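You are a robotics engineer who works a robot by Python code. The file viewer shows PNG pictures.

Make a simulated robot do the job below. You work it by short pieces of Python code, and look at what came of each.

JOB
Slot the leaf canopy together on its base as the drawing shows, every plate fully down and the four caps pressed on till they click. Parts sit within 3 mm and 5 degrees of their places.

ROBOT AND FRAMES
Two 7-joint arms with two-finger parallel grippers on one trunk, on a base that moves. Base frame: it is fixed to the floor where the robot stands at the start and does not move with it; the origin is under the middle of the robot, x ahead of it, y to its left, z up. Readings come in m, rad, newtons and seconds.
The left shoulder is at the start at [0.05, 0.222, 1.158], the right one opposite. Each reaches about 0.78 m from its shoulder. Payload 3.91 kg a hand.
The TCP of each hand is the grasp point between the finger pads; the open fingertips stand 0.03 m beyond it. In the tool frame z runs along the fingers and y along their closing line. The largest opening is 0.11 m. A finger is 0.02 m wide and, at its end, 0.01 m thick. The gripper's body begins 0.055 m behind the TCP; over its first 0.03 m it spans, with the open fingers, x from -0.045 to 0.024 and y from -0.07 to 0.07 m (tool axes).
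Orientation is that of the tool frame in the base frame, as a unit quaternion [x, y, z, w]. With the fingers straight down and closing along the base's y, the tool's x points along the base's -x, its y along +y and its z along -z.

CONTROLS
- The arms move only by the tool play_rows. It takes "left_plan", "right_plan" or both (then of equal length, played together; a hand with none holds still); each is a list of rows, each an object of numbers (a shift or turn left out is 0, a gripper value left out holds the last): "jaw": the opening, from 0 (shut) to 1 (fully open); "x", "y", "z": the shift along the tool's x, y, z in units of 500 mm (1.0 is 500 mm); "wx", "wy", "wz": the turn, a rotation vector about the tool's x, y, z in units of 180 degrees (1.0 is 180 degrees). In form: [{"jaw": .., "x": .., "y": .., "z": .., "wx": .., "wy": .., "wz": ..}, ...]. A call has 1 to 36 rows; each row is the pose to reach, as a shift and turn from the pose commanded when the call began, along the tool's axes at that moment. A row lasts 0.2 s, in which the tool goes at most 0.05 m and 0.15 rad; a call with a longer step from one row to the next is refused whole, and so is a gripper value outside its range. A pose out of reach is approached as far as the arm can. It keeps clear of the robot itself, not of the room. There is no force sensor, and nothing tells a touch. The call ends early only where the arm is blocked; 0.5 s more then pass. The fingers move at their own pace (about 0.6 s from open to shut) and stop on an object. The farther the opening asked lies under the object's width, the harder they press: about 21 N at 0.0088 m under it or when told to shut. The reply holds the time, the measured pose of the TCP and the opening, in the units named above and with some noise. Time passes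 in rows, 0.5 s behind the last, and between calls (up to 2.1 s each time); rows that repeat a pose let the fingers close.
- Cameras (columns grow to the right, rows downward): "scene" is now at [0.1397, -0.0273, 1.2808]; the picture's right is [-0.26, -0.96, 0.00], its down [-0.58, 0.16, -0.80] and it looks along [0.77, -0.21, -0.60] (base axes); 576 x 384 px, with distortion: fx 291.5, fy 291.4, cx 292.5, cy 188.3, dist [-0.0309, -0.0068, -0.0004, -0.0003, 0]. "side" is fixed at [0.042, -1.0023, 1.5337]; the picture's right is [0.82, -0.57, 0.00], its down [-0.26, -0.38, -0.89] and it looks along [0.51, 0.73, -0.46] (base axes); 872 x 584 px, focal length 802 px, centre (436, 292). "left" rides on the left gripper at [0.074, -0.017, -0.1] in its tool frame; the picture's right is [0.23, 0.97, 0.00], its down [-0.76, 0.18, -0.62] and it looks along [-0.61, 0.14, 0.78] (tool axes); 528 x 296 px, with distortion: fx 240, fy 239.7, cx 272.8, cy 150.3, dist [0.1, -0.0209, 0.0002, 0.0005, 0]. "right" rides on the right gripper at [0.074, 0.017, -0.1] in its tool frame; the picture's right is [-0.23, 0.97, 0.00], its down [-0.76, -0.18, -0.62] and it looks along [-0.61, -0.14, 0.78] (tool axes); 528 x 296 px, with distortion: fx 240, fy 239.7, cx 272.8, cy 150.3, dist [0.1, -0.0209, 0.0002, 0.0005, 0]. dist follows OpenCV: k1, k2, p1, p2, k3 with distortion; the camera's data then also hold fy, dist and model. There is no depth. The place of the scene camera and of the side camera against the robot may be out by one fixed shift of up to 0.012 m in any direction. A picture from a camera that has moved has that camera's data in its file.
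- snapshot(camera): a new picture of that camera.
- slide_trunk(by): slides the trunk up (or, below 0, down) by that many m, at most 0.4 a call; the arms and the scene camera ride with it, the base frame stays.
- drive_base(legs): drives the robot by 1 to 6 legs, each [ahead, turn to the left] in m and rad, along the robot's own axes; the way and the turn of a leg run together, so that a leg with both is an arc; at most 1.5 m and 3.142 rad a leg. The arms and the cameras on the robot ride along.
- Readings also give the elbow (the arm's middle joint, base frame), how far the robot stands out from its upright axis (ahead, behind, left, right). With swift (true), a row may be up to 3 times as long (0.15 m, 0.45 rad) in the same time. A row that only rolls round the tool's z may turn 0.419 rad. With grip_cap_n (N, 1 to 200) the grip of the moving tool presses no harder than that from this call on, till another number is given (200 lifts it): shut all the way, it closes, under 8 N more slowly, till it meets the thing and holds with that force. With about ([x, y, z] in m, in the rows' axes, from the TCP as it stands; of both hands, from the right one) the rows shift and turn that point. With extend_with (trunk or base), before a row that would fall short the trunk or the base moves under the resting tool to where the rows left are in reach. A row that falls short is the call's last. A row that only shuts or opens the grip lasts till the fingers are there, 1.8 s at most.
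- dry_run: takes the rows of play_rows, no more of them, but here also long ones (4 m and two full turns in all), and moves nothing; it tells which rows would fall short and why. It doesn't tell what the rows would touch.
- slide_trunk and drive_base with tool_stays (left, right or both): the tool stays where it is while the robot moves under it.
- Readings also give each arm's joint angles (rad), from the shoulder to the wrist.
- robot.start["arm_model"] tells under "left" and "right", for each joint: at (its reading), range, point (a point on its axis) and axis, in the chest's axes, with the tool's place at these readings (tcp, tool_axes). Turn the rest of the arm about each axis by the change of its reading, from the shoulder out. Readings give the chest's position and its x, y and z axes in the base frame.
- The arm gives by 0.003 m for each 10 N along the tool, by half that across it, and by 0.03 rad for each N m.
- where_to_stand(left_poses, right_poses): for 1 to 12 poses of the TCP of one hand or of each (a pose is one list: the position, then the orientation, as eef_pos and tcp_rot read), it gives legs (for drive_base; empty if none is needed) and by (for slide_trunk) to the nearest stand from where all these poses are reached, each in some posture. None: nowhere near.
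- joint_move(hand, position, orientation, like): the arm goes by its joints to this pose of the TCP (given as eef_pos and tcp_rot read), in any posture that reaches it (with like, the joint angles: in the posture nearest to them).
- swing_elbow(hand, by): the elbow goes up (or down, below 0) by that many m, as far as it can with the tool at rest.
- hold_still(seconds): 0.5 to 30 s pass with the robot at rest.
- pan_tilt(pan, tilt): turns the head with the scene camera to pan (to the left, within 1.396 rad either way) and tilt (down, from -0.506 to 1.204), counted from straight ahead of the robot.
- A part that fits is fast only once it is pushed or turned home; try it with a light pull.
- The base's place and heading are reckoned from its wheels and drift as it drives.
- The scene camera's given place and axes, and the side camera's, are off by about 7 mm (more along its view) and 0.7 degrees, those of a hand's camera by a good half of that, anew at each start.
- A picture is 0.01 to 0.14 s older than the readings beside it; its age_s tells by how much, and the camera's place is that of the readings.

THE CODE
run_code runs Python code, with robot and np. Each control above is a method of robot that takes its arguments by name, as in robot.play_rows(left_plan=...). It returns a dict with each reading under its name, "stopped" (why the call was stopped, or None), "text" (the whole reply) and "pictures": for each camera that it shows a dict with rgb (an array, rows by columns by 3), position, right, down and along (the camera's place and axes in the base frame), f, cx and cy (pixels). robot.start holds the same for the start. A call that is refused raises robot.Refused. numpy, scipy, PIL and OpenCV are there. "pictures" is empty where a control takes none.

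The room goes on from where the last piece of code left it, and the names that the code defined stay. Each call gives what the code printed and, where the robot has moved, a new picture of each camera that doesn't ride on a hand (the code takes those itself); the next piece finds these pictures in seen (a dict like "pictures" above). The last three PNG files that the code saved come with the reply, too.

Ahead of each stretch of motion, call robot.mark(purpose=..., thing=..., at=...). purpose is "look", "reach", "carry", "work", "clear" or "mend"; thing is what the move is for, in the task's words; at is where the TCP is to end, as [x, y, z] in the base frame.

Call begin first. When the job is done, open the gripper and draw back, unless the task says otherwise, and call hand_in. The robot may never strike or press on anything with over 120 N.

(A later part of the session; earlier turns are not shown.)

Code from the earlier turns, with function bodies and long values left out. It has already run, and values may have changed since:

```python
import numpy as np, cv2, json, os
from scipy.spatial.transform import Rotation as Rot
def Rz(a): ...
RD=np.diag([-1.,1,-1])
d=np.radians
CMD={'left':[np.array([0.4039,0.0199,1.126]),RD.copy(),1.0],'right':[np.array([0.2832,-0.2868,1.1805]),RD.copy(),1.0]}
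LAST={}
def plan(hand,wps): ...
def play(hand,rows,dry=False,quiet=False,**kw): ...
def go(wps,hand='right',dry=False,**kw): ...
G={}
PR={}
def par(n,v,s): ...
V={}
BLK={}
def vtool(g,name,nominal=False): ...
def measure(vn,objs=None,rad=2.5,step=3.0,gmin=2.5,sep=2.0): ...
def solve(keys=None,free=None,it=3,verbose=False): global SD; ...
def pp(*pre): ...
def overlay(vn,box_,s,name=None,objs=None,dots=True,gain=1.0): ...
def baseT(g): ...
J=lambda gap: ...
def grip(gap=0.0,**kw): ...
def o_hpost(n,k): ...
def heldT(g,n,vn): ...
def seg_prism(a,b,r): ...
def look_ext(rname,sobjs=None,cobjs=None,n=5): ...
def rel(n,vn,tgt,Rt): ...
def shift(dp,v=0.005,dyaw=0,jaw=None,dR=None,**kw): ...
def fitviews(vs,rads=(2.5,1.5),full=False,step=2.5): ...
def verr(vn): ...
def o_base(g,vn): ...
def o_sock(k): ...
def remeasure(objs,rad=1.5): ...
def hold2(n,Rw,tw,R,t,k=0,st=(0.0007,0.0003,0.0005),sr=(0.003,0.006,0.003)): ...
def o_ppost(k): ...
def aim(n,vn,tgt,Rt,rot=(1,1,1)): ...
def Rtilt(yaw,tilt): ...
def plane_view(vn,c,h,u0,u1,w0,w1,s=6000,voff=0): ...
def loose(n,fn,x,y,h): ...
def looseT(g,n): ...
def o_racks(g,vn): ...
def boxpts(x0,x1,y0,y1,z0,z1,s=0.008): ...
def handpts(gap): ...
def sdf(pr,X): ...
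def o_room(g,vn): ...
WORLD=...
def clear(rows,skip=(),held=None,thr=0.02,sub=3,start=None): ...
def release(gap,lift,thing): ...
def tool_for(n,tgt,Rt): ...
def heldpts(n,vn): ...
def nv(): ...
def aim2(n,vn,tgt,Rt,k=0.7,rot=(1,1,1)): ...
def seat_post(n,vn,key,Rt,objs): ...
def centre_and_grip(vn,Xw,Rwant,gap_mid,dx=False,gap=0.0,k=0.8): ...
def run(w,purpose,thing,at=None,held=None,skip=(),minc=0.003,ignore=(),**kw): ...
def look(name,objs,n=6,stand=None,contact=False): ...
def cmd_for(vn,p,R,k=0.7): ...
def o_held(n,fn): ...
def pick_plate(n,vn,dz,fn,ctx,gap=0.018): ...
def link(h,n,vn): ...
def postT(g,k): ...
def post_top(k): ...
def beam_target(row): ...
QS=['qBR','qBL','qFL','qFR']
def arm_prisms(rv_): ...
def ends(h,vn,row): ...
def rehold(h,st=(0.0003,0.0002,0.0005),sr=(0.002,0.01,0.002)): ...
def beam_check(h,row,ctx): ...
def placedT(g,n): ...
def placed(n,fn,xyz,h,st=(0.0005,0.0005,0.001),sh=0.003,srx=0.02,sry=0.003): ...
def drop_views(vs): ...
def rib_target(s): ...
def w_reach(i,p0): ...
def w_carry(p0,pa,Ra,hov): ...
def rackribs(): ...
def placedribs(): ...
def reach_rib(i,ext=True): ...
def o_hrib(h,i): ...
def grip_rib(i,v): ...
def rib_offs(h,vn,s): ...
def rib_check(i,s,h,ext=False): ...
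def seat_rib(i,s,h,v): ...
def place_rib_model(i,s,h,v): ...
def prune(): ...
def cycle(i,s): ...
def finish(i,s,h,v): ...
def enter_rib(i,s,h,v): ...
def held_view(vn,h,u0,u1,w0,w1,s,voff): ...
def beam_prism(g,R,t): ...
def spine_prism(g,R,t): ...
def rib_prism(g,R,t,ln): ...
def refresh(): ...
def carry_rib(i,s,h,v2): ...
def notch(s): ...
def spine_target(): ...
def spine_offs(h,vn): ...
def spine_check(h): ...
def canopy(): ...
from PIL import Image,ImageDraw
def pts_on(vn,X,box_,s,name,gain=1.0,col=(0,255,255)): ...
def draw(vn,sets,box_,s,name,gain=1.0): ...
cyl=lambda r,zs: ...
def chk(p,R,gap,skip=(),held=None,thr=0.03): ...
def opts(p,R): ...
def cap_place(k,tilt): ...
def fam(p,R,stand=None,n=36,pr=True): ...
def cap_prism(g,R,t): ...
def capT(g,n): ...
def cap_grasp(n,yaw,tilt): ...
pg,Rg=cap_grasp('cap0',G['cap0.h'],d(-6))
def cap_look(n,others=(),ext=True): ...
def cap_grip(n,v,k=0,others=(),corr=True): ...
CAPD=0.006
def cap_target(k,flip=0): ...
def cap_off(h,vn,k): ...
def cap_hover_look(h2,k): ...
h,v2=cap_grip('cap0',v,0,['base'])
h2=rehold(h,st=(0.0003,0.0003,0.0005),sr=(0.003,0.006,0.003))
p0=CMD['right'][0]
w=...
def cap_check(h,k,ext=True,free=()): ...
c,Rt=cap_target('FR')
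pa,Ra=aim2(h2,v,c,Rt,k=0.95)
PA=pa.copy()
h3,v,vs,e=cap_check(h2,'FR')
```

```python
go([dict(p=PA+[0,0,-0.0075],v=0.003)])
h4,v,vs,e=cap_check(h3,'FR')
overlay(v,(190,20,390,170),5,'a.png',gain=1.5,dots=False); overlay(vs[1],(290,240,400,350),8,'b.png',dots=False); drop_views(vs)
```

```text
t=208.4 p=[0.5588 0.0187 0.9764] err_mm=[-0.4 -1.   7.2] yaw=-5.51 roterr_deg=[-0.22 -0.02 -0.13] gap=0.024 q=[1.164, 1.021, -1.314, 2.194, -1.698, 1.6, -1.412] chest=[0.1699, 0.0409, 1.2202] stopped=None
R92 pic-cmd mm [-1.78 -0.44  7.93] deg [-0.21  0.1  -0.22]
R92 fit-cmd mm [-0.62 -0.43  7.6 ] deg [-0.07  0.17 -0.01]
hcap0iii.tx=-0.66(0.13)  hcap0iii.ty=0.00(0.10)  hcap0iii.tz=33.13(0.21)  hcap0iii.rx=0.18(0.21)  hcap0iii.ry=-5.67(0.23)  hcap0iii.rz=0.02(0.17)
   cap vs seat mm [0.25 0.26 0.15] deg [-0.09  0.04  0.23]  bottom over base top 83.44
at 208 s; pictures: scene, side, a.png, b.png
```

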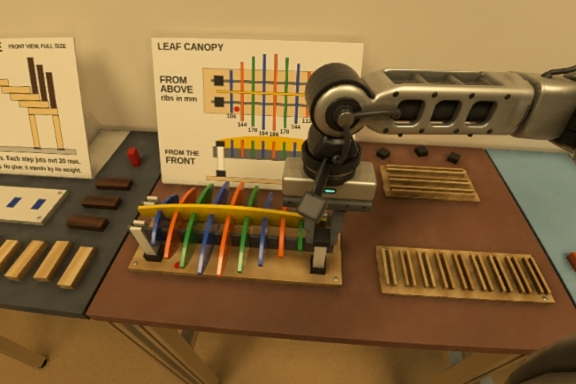

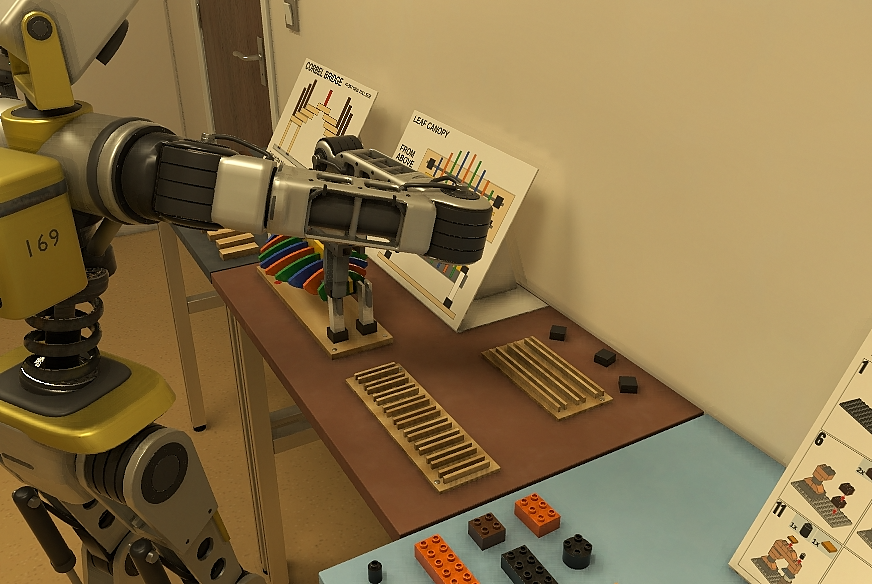

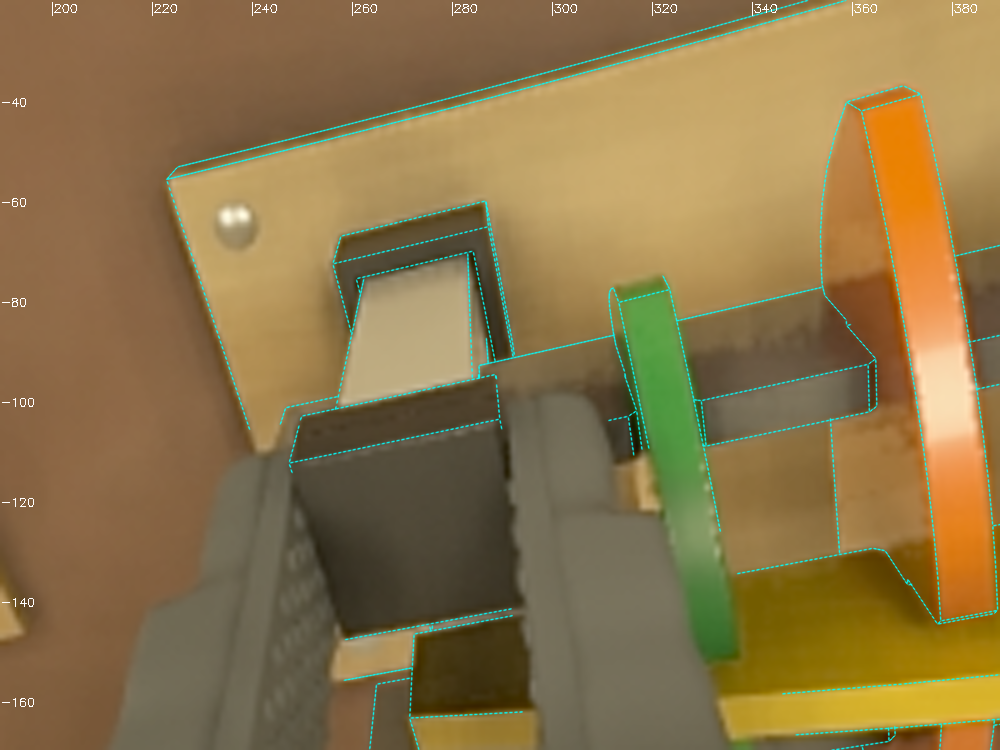

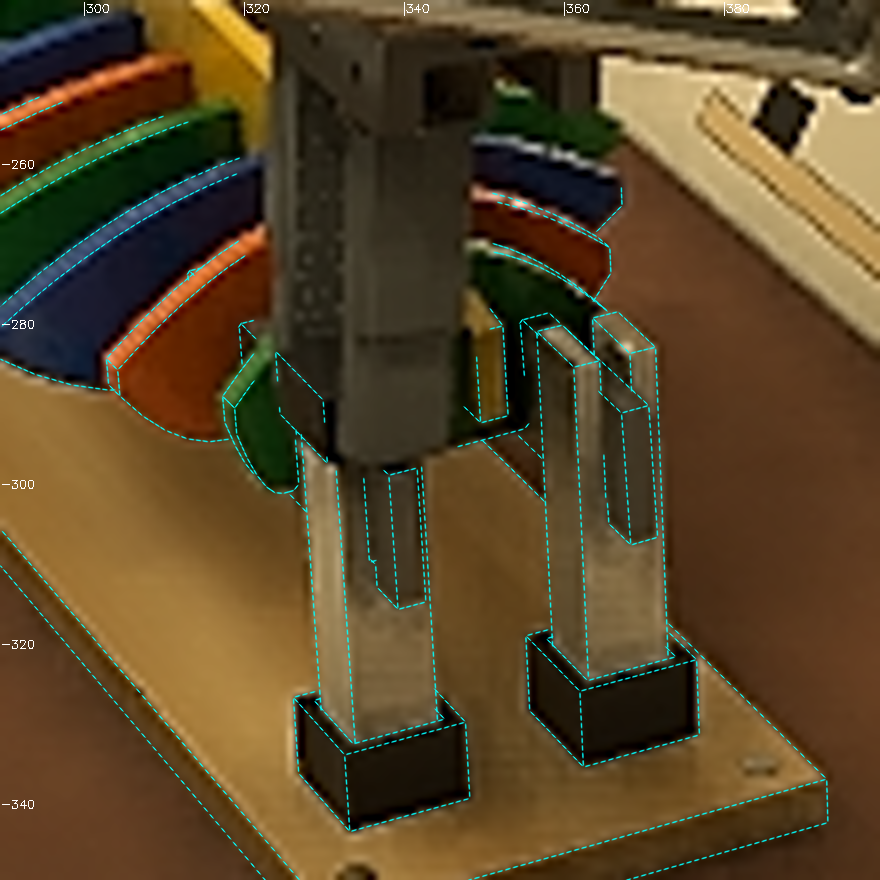

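```python
vprev=v; vsprev=vs
go([dict(p=PA+[0,0,0.0027],v=0.004)])
def pull_check(h,k):
    row='p'+k[0]; names=['q'+k+'.tz',row+'.tz',row+'.ry']+[f'pr{i}.tz' for i in range(9)]+[f'pr{i}.ry' for i in range(9)]+['ps.tz','ps.ry','ps.rx']
    sv={n:(G[n],PR[n]) for n in names}
    for n in names: PR[n]=(G[n],0.002 if n.endswith('tz') else 0.008 if n.startswith(('pF','pB','ps.ry')) else 0.03)
    out=cap_check(h,k,free=names); R,t=placedT(G,row); u=-0.144 if k[1]=='L' else 0.144; z1=(t+R@[u,0,0])[2]
    dq=G['q'+k+'.tz']-sv['q'+k+'.tz'][0]; dr=[round((G[f'pr{i}.tz']-sv[f'pr{i}.tz'][0])*1000,2) for i in range(9)]
    overlay(out[1],(160,10,410,180),4,'a.png',gain=1.5,dots=False)
    for n in names: G[n],PR[n]=sv[n]
    R,t=placedT(G,row); print('   post rose',round(dq*1000,2),'beam end rose',round((z1-(t+R@[u,0,0])[2])*1000,2),'ribs',dr); drop_views(out[2]); return out
h5,v,vs,e=pull_check(h4,'FR')
def pair(a,b,box_,s,name,gain=1.3):
    A,B=[np.array(Image.fromarray(np.clip(V[x]['im'],0,255).astype(np.uint8)).crop(box_).resize((int((box_[2]-box_[0])*s),int((box_[3]-box_[1])*s)),Image.BICUBIC),float) for x in(a,b)]
    Image.fromarray(np.clip(np.hstack([A*gain,B*gain,128+3*(B-A)]),0,255).astype(np.uint8)).save(name)
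pair(vsprev[1],vs[1],(305,260,385,350),6,'b.png'); pair(vprev,v,(210,20,370,170),3,'c.png')
```

```text
t=209.5 p=[0.5582 0.0198 0.9779] err_mm=[-1.   0.1 -1.5] yaw=-5.51 roterr_deg=[-0.08  0.44 -0.14] gap=0.0239 q=[1.168, 1.025, -1.309, 2.196, -1.686, 1.604, -1.412] chest=[0.1701, 0.0422, 1.2197] stopped=None
R93 pic-cmd mm [-1.04  0.98 -1.29] deg [-0.2   0.4  -0.23]
R93 fit-cmd mm [-1.19 -0.59 -2.14] deg [ 0.01  0.07 -0.07]
hcap0iiii.tx=-0.47(0.11)  hcap0iiii.ty=0.05(0.10)  hcap0iiii.tz=32.71(0.18)  hcap0iiii.rx=0.19(0.21)  hcap0iiii.ry=-5.70(0.23)  hcap0iiii.rz=-0.01(0.17)
   cap vs seat mm [-0.39  0.14  1.05] deg [-0.01 -0.08  0.19]  bottom over base top 84.34
   post rose 0.0 beam end rose 0.0 ribs [np.float64(0.0), np.float64(0.0), np.float64(0.0), np.float64(0.0), np.float64(0.0), np.float64(0.0), np.float64(0.0), np.float64(0.0), np.float64(0.0)]
at 210 s; pictures: scene, side, a.png, b.png, c.png
```

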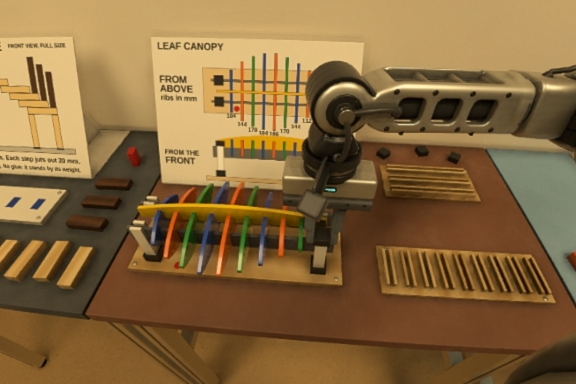

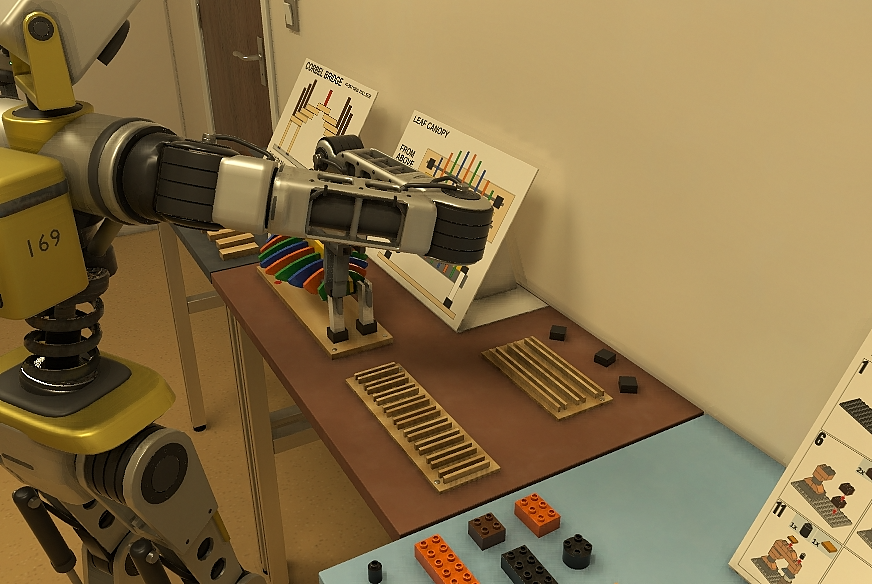

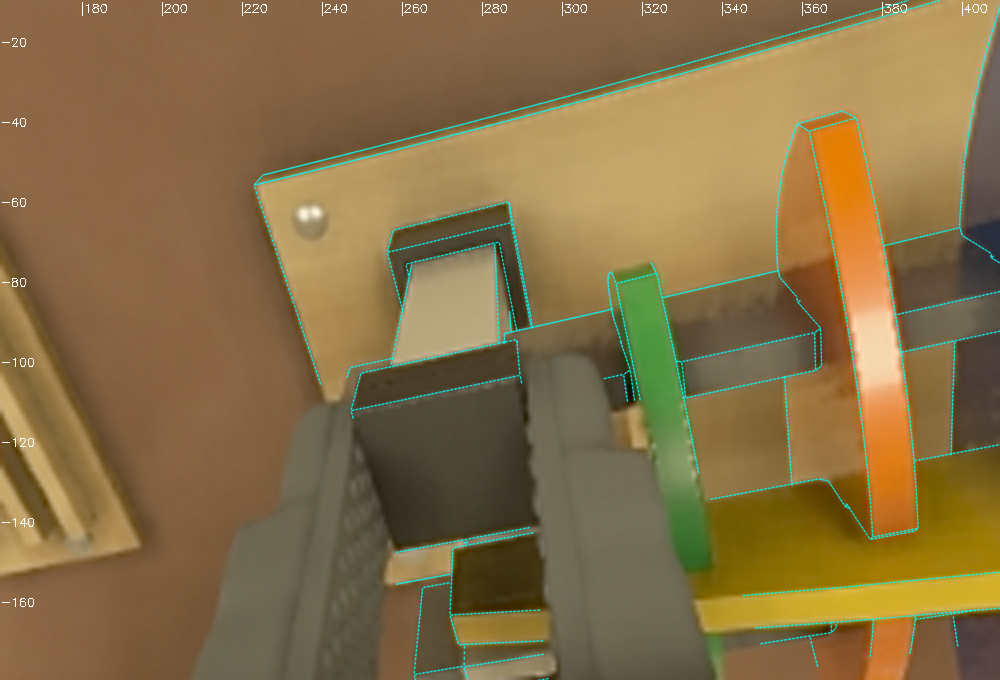

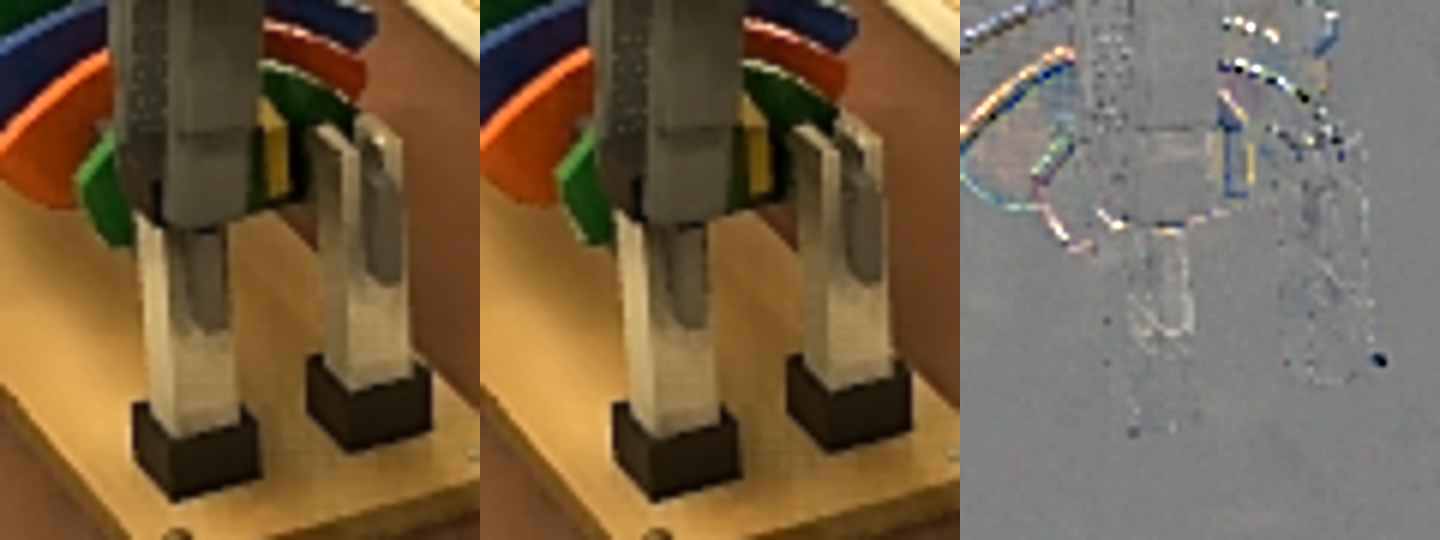

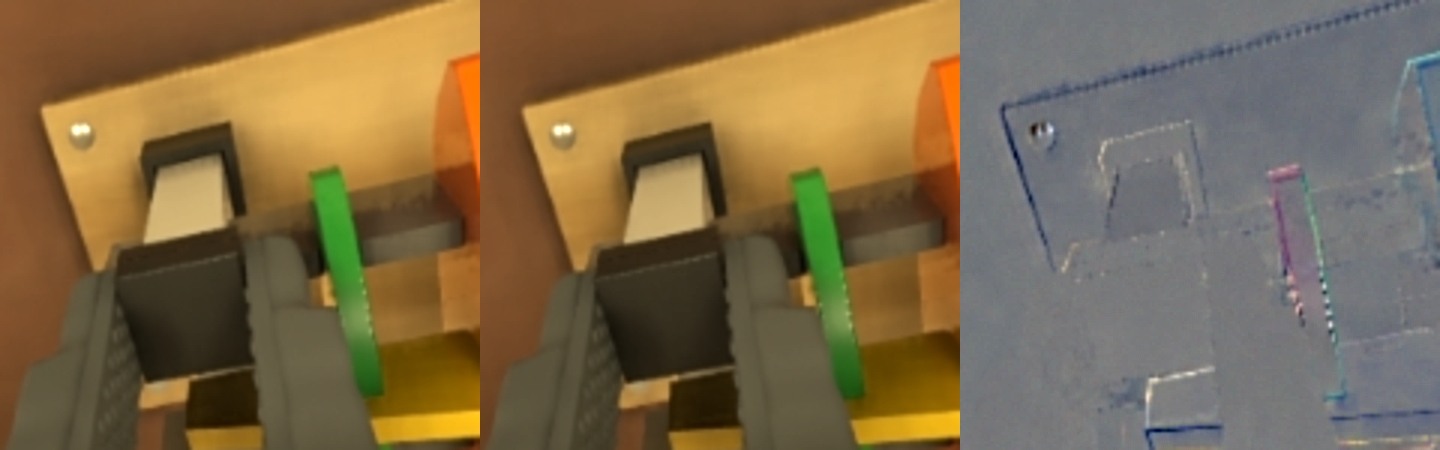

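```python
go([dict(p=PA+[0,0,-0.0105],v=0.005)])
h6,v,vs,e=cap_check(h4,'FR')
pair(vsprev[1],vs[1],(305,260,385,350),6,'b.png'); pair(vprev,v,(210,20,370,170),3,'c.png'); drop_views(vs)
```

```text
t=210.6 p=[0.5573 0.0192 0.9774] err_mm=[-1.9 -0.5 11.2] yaw=-5.38 roterr_deg=[ 0.13 -0.04 -0.03] gap=0.0239 q=[1.159, 1.026, -1.311, 2.194, -1.7, 1.595, -1.417] chest=[0.17, 0.042, 1.2209] stopped=None
R94 pic-cmd mm [-0.91 -0.38  9.56] deg [ 0.12  0.05 -0.08]
R94 fit-cmd mm [ 0.17 -0.66 10.22] deg [0.4  0.68 0.25]
hcap0iiii.tx=-0.57(0.12)  hcap0iiii.ty=-0.06(0.10)  hcap0iiii.tz=32.95(0.21)  hcap0iiii.rx=0.25(0.21)  hcap0iiii.ry=-5.14(0.23)  hcap0iiii.rz=-0.15(0.18)
   cap vs seat mm [ 0.67  0.28 -0.01] deg [0.27 1.12 0.66]  bottom over base top 83.28
at 211 s; pictures: scene, side, b.png, c.png
```

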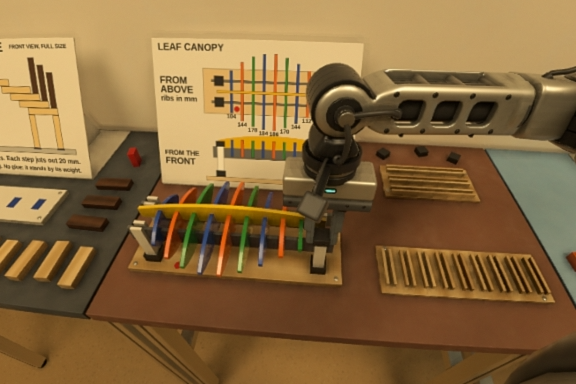

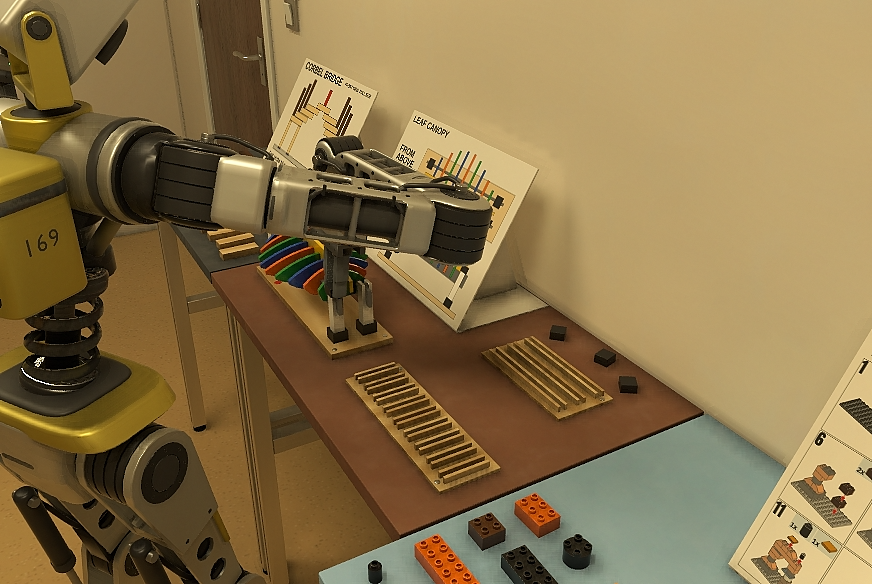

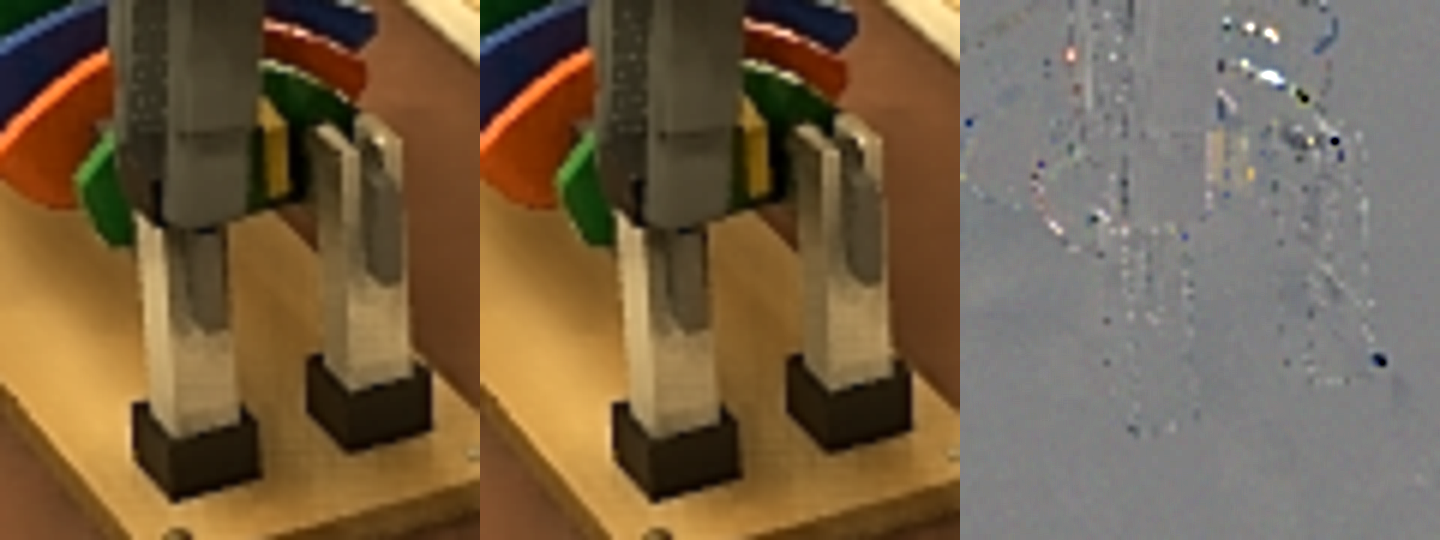

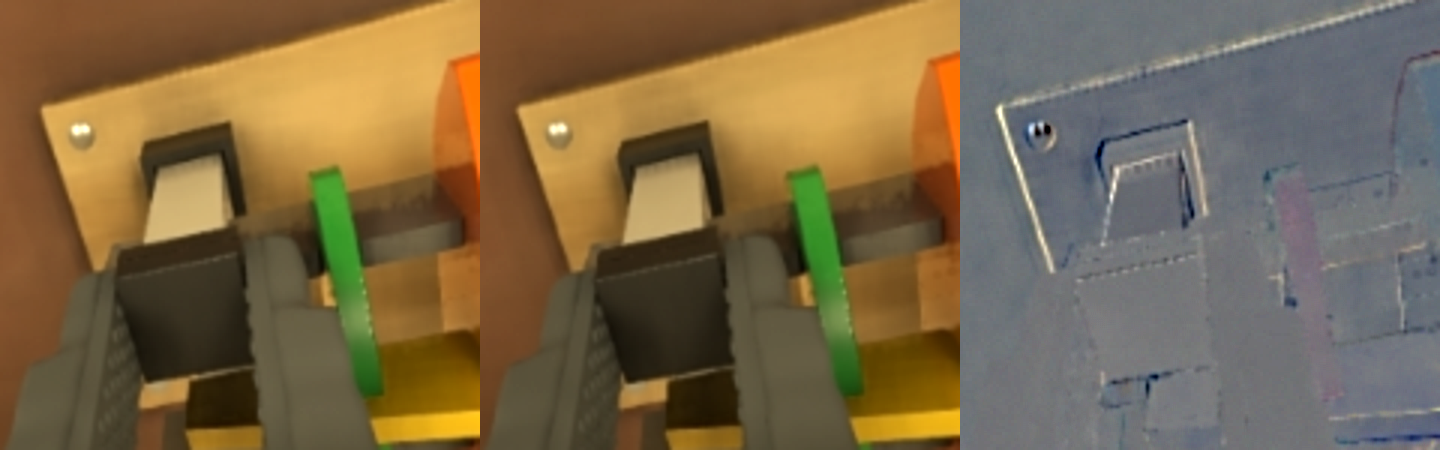

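```python
def place_cap_model(k):
    c,Rt=cap_target(k); Rb,tb=baseT(G); e=Rb.T@(c-tb)
    placed('pc'+k,cap_prism,(e[0],e[1],0.0833),0.0,st=(0.0005,0.0005,0.001),sh=0.02,srx=0.02,sry=0.02)
def cap_release(PA):
    p,R,_=CMD['right']; robot.mark(purpose='clear',thing='cap',at=(PA+[0,0,0.04]).tolist())
    q=PA+[0,0,-0.0005]; rows=plan('right',[dict(p=q,v=0.008)]); play('right',rows+[(q,R,J(0.030))])
place_cap_model('FR'); cap_release(PA); refresh(); prune()
pg,Rg=cap_grasp('cap3',G['cap3.h'],d(10)); p0=CMD['right'][0]
w=[dict(p=p0+[0,0,0.05],v=0.025,r=0.016),dict(p=[0.66,-0.13,1.01],jaw=J(0.04),r=0.06),dict(p=pg+[-0.012,0.008,0.05],R=Rg,r=0.022),dict(p=pg,v=0.018)]
run(w,'reach','cap',minc=0.0025,ignore=('table',))
v,vs=cap_look('cap3',['cap2','racks'])
overlay(v,(130,0,460,200),3,'a.png',gain=1.5); overlay(vs[1],(290,240,400,350),8,'b.png',dots=False); pp('pcFR.')
```

```text
t=211.5 p=[0.5584 0.0192 0.976 ] err_mm=[-0.8 -0.5 -0.2] yaw=-5.37 roterr_deg=[ 0.25  0.07 -0.04] gap=0.0301 q=[1.159, 1.028, -1.309, 2.197, -1.698, 1.593, -1.417] chest=[0.1708, 0.0416, 1.2191] stopped=None
clearance mm (row of 16): hand-pcFR 2.1(0), hand-table 2.2(15), hand-pr0 3.6(0), hand-qFR 5.2(0), hand-pF 7.3(0), hand-cap3 7.7(14), hand-ps 11.1(0), hand-wall 13.9(15), hand-racks 15.5(15)
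Traceback (most recent call last):
  File "code106", line 10, in <module>
    run(w,'reach','cap',minc=0.0025,ignore=('table',))
    ~~~^^^^^^^^^^^^^^^^^^^^^^^^^^^^^^^^^^^^^^^^^^^^^^^
  File "code47", line 5, in run
    if 'every' not in t or bad: raise RuntimeError(t+str(bad))
                                ^^^^^^^^^^^^^^^^^^^^^^^^^^^^^^
RuntimeError: every row is in reach[(('hand', 'pcFR'), (np.float64(0.002079805436478956), 0))]
at 212 s; pictures: scene, side
```

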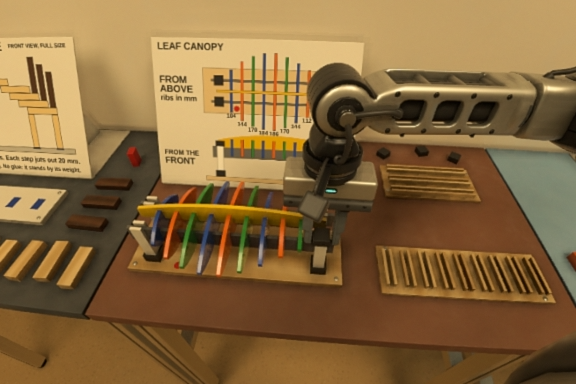

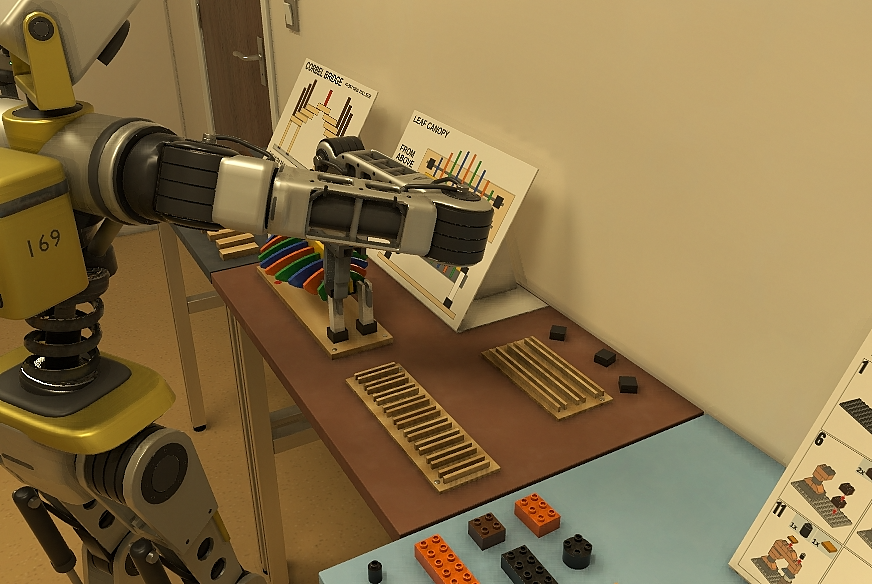

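```python
run(w,'reach','cap',minc=0.0015,ignore=('table',))
v,vs=cap_look('cap3',['cap2','racks'])
overlay(v,(130,0,460,200),3,'a.png',gain=1.5); overlay(vs[1],(290,240,400,350),8,'b.png',dots=False); pp('pcFR.')
```

```text
clearance mm (row of 16): hand-pcFR 2.1(0), hand-table 2.2(15), hand-pr0 3.6(0), hand-qFR 5.2(0), hand-pF 7.3(0), hand-cap3 7.7(14), hand-ps 11.1(0), hand-wall 13.9(15), hand-racks 15.5(15)
t=215.1 p=[ 0.849  -0.3389  0.8815] err_mm=[ 0.8 -0.9 -0.9] yaw=-38.71 roterr_deg=[ 0.21 -0.05  0.12] gap=0.04 q=[1.005, 1.175, -1.274, 0.766, -1.674, 1.133, -2.375] chest=[0.1706, 0.0419, 1.2231] stopped=None
R95 pic-cmd mm [-1.3  -0.81 -1.17] deg [ 0.24  0.02 -0.03]
R95 fit-cmd mm [-0.96 -0.32 -0.34] deg [ 0.15 -0.11  0.09]
cap3.x=851.57(0.04)  cap3.y=-340.66(0.04)  cap3.h=-39.14(0.18)
cap in tool [ 0.94  0.78 33.44] [0.23 9.99 0.42]
pcFR.tx=-25.88(0.18)  pcFR.ty=-143.85(0.19)  pcFR.tz=83.62(0.16)  pcFR.h=0.56(0.65)  pcFR.rx=-0.02(0.58)  pcFR.ry=-0.31(0.63)
at 215 s; pictures: scene, side, a.png, b.png
```

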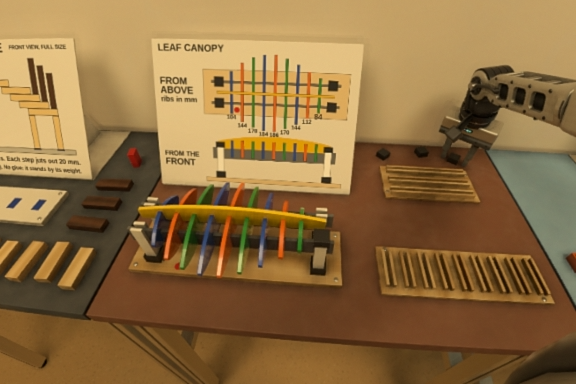

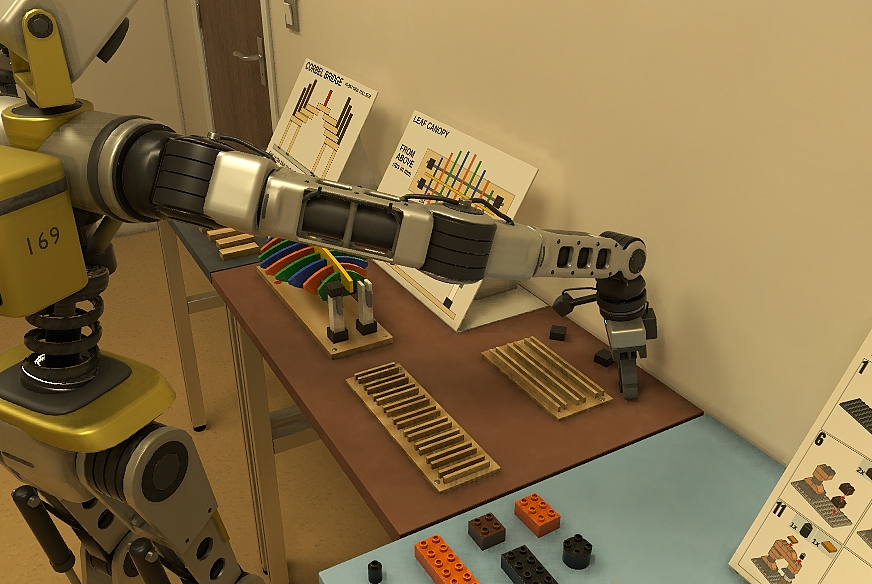

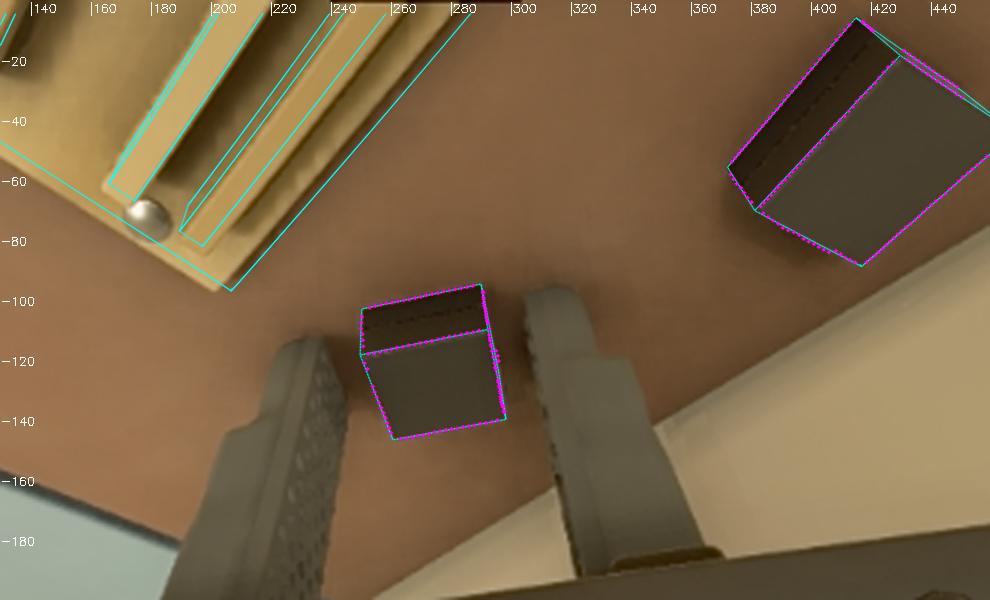

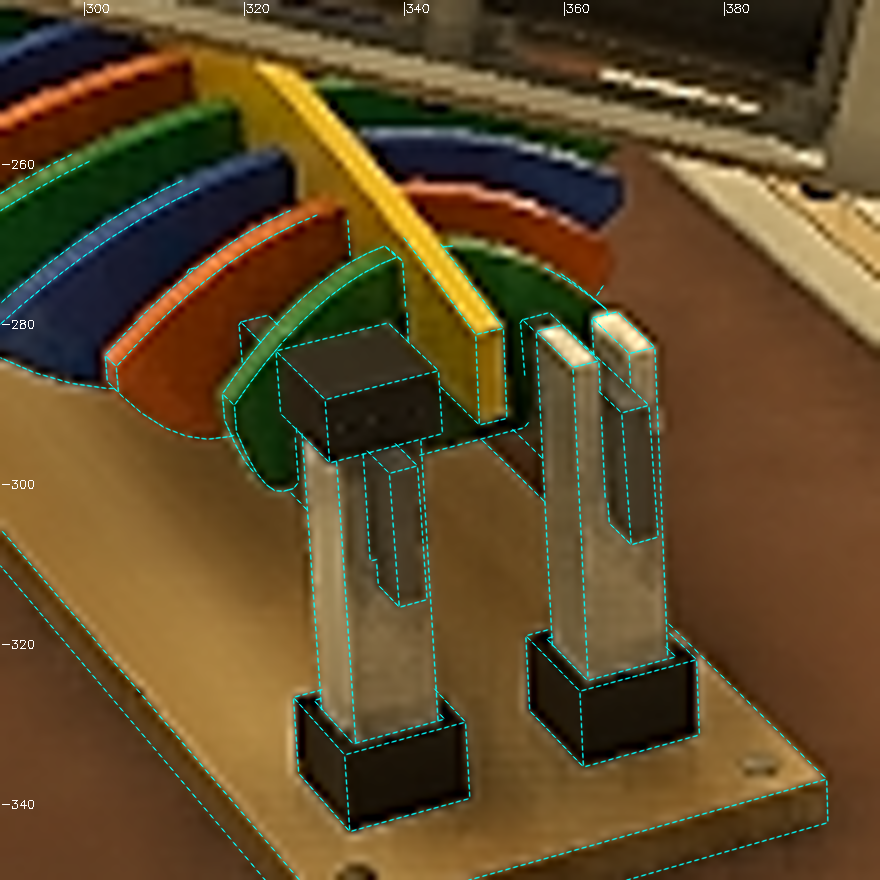

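```python
h,v2=cap_grip('cap3',v,0,['cap2']); assert 0.022<LAST['right_finger_gap']<0.025
h2=rehold(h,st=(0.0003,0.0003,0.0005),sr=(0.003,0.006,0.003)); o_held(h2,cap_prism)
c,Rt=cap_target('BR'); pa,Ra=tool_for(h2,c,Rt); p0=CMD['right'][0]
w=[dict(p=p0+[-0.008,0.005,0.04],v=0.025,r=0.02),dict(p=[0.66,-0.10,pa[2]+0.04],R=Ra,r=0.05),dict(p=pa+[0,0,0.036],v=0.035,r=0.014),dict(p=pa+[0,0,0.012],v=0.012)]
run(w,'carry','cap',pa,held=(heldpts(h2,v2),0.024),ignore=('table',))
v,vs=cap_hover_look(h2,'BR')
overlay(v,(130,0,460,200),3,'a.png',gain=1.5); overlay(vs[1],(300,240,410,350),8,'b.png',dots=False)
```

```text
corr [0.42 0.52 0.  ] -0.43
t=216.0 p=[ 0.8477 -0.3382  0.8824] err_mm=[-0.9 -0.8  0. ] yaw=-39.21 roterr_deg=[ 0.13 -0.04 -0.05] gap=0.0239 q=[1.007, 1.175, -1.274, 0.771, -1.677, 1.134, -2.36] chest=[0.1705, 0.0419, 1.2231] stopped=None
hcap3 in hand [ 0.94  0.13 33.44] [0.2  9.99 0.07]
R96 pic-cmd mm [-0.44 -0.21 -2.13] deg [ 0.26  0.05 -0.08]
R96 fit-cmd mm [-0.86 -0.06 -0.86] deg [ 0.22 -0.15 -0.04]
hcap3.tx=0.95(0.16)  hcap3.ty=-0.12(0.11)  hcap3.tz=32.95(0.26)  hcap3.rx=0.13(0.21)  hcap3.ry=9.99(0.19)  hcap3.rz=-0.13(0.19)
clearance mm (row of 15): held-table 4.7(0), hand-table 6.1(0), held-qBR 6.7(14), hand-qBR 7.9(14), hand-pr0 8.1(14), held-ps 10.5(13), hand-ps 11.9(14), held-pB 12.7(14), hand-wall 14.2(0), hand-pB 14.9(14), held-pr0 17.0(14), hand-racks 19.8(0)
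t=219.3 p=[0.6026 0.0149 0.9889] err_mm=[-0.2 -0.7  0.5] yaw=-5.87 roterr_deg=[-0.09 -0.11  0.11] gap=0.0239 q=[1.175, 1.021, -1.299, 2.231, -1.95, 1.672, -1.389] chest=[0.1711, 0.0419, 1.2205] stopped=None
R97 pic-cmd mm [-0.36 -0.28 -0.35] deg [-0.07 -0.12  0.03]
R97 fit-cmd mm [-1.15 -0.63 -0.34] deg [-0.05 -0.1   0.07]
hcap3i.tx=1.22(0.12)  hcap3i.ty=-0.03(0.11)  hcap3i.tz=32.25(0.20)  hcap3i.rx=0.15(0.16)  hcap3i.ry=9.67(0.19)  hcap3i.rz=-0.21(0.15)
qBR.tx=0.10(0.12)  qBR.ty=0.73(0.12)  qBR.tz=0.96(0.13)  qBR.rx=0.31(0.12)  qBR.ry=-0.29(0.11)  qBR.rz=-0.75(0.25)
   cap vs seat mm [-1.4  -0.74 12.36] deg [-0.08 -0.42  0.23]  bottom over base top 95.81
at 219 s; pictures: scene, side, a.png, b.png
```

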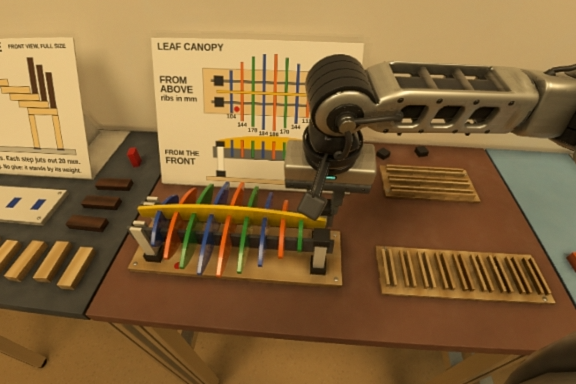

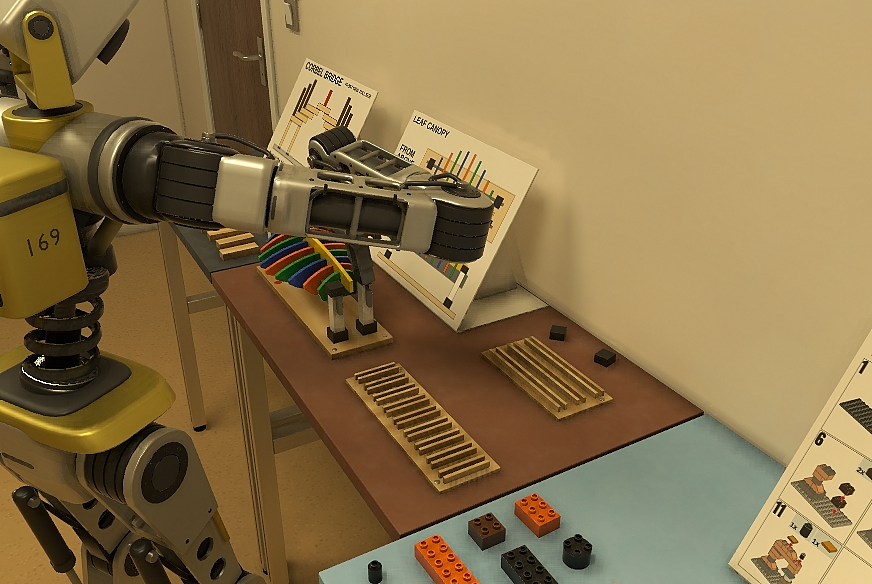

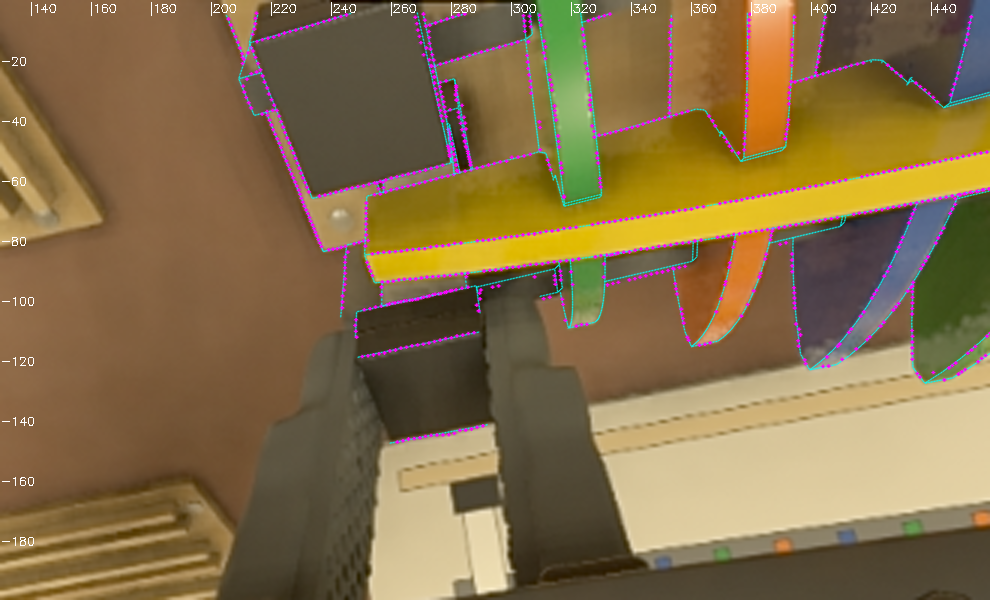

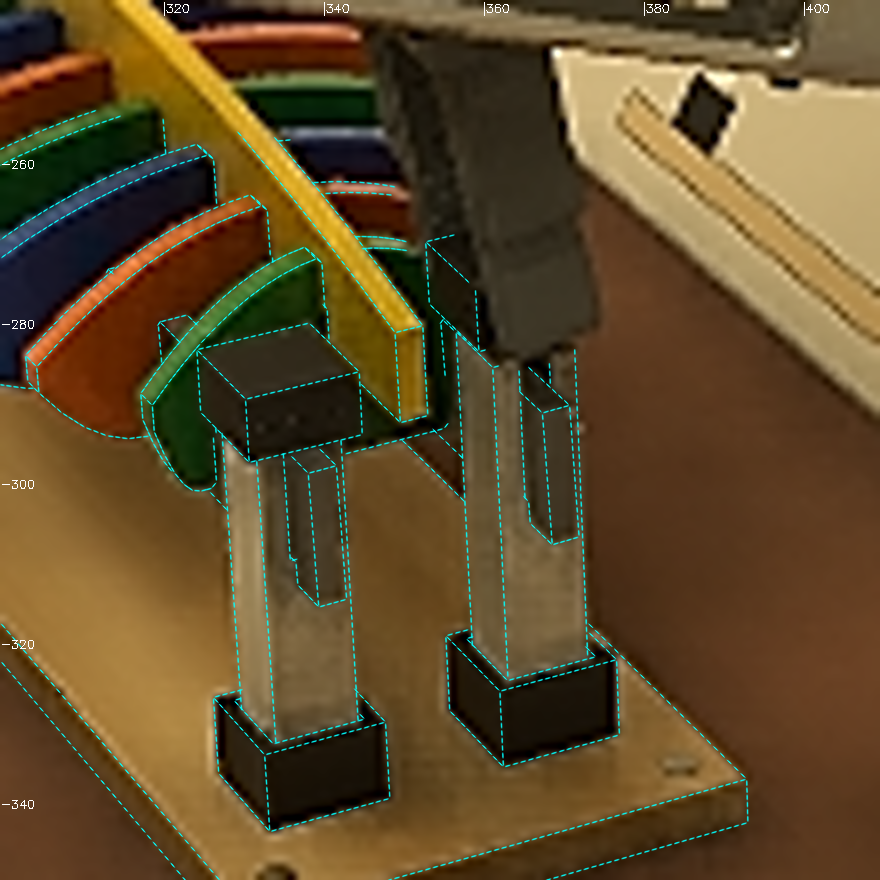

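```python
def cap_on(h,v,k,flip=0):
    c,Rt=cap_target(k,flip); pa,Ra=aim2(h,v,c,Rt,k=0.95)
    robot.mark(purpose='work',thing='cap',at=pa.tolist())
    go([dict(p=pa+[0,0,0.0075],R=Ra,v=0.004,r=0.001),dict(p=pa+[0,0,-0.002],v=0.004)])
    h,v,vs,e=cap_check(h,k); drop_views(vs); return pa,h,v,vs,e
PA,h3,v,vs,e=cap_on(h2,v,'BR')
assert e[0][2]<0.0018 and np.abs(e[0][:2]).max()<0.0012,'not on'
go([dict(p=PA+[0,0,-0.009],v=0.004)])
h4,v,vs,e=cap_check(h3,'BR'); drop_views(vs); vprev,vsprev=v,vs
overlay(v,(190,20,390,170),5,'a.png',gain=1.5,dots=False); overlay(vs[1],(300,240,410,350),8,'b.png',dots=False)
```

```text
t=220.6 p=[0.6034 0.0168 0.976 ] err_mm=[-1.   0.7  2. ] yaw=-6.45 roterr_deg=[-0.14 -0.18 -0.24] gap=0.0239 q=[1.15, 1.018, -1.311, 2.211, -1.976, 1.648, -1.391] chest=[0.1703, 0.0423, 1.2211] stopped=None
R98 pic-cmd mm [-1.44  0.1   2.68] deg [-0.05 -0.3  -0.16]
R98 fit-cmd mm [-1.44 -0.32  2.59] deg [-0.06 -0.24 -0.17]
hcap3ii.tx=1.20(0.17)  hcap3ii.ty=-0.00(0.11)  hcap3ii.tz=32.63(0.24)  hcap3ii.rx=0.22(0.21)  hcap3ii.ry=10.20(0.22)  hcap3ii.rz=-0.33(0.20)
   cap vs seat mm [-0.2   0.25  0.56] deg [-0.07  0.39 -0.12]  bottom over base top 84.01
t=221.4 p=[0.6033 0.0173 0.9758] err_mm=[-1.1  1.2  8.8] yaw=-6.22 roterr_deg=[-0.17 -0.4  -0.01] gap=0.0242 q=[1.148, 1.014, -1.312, 2.208, -1.981, 1.648, -1.391] chest=[0.17, 0.0424, 1.2212] stopped=None
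R99 pic-cmd mm [-0.98  0.5   8.63] deg [-0.21 -0.54 -0.19]
R99 fit-cmd mm [-1.62  0.16  9.4 ] deg [-0.13 -0.53 -0.19]
hcap3iii.tx=1.34(0.18)  hcap3iii.ty=-0.06(0.11)  hcap3iii.tz=32.39(0.26)  hcap3iii.rx=0.24(0.21)  hcap3iii.ry=10.41(0.22)  hcap3iii.rz=-0.44(0.20)
   cap vs seat mm [-0.45  0.63  0.61] deg [-0.13  0.3  -0.03]  bottom over base top 84.06
at 221 s; pictures: scene, side, a.png, b.png
```

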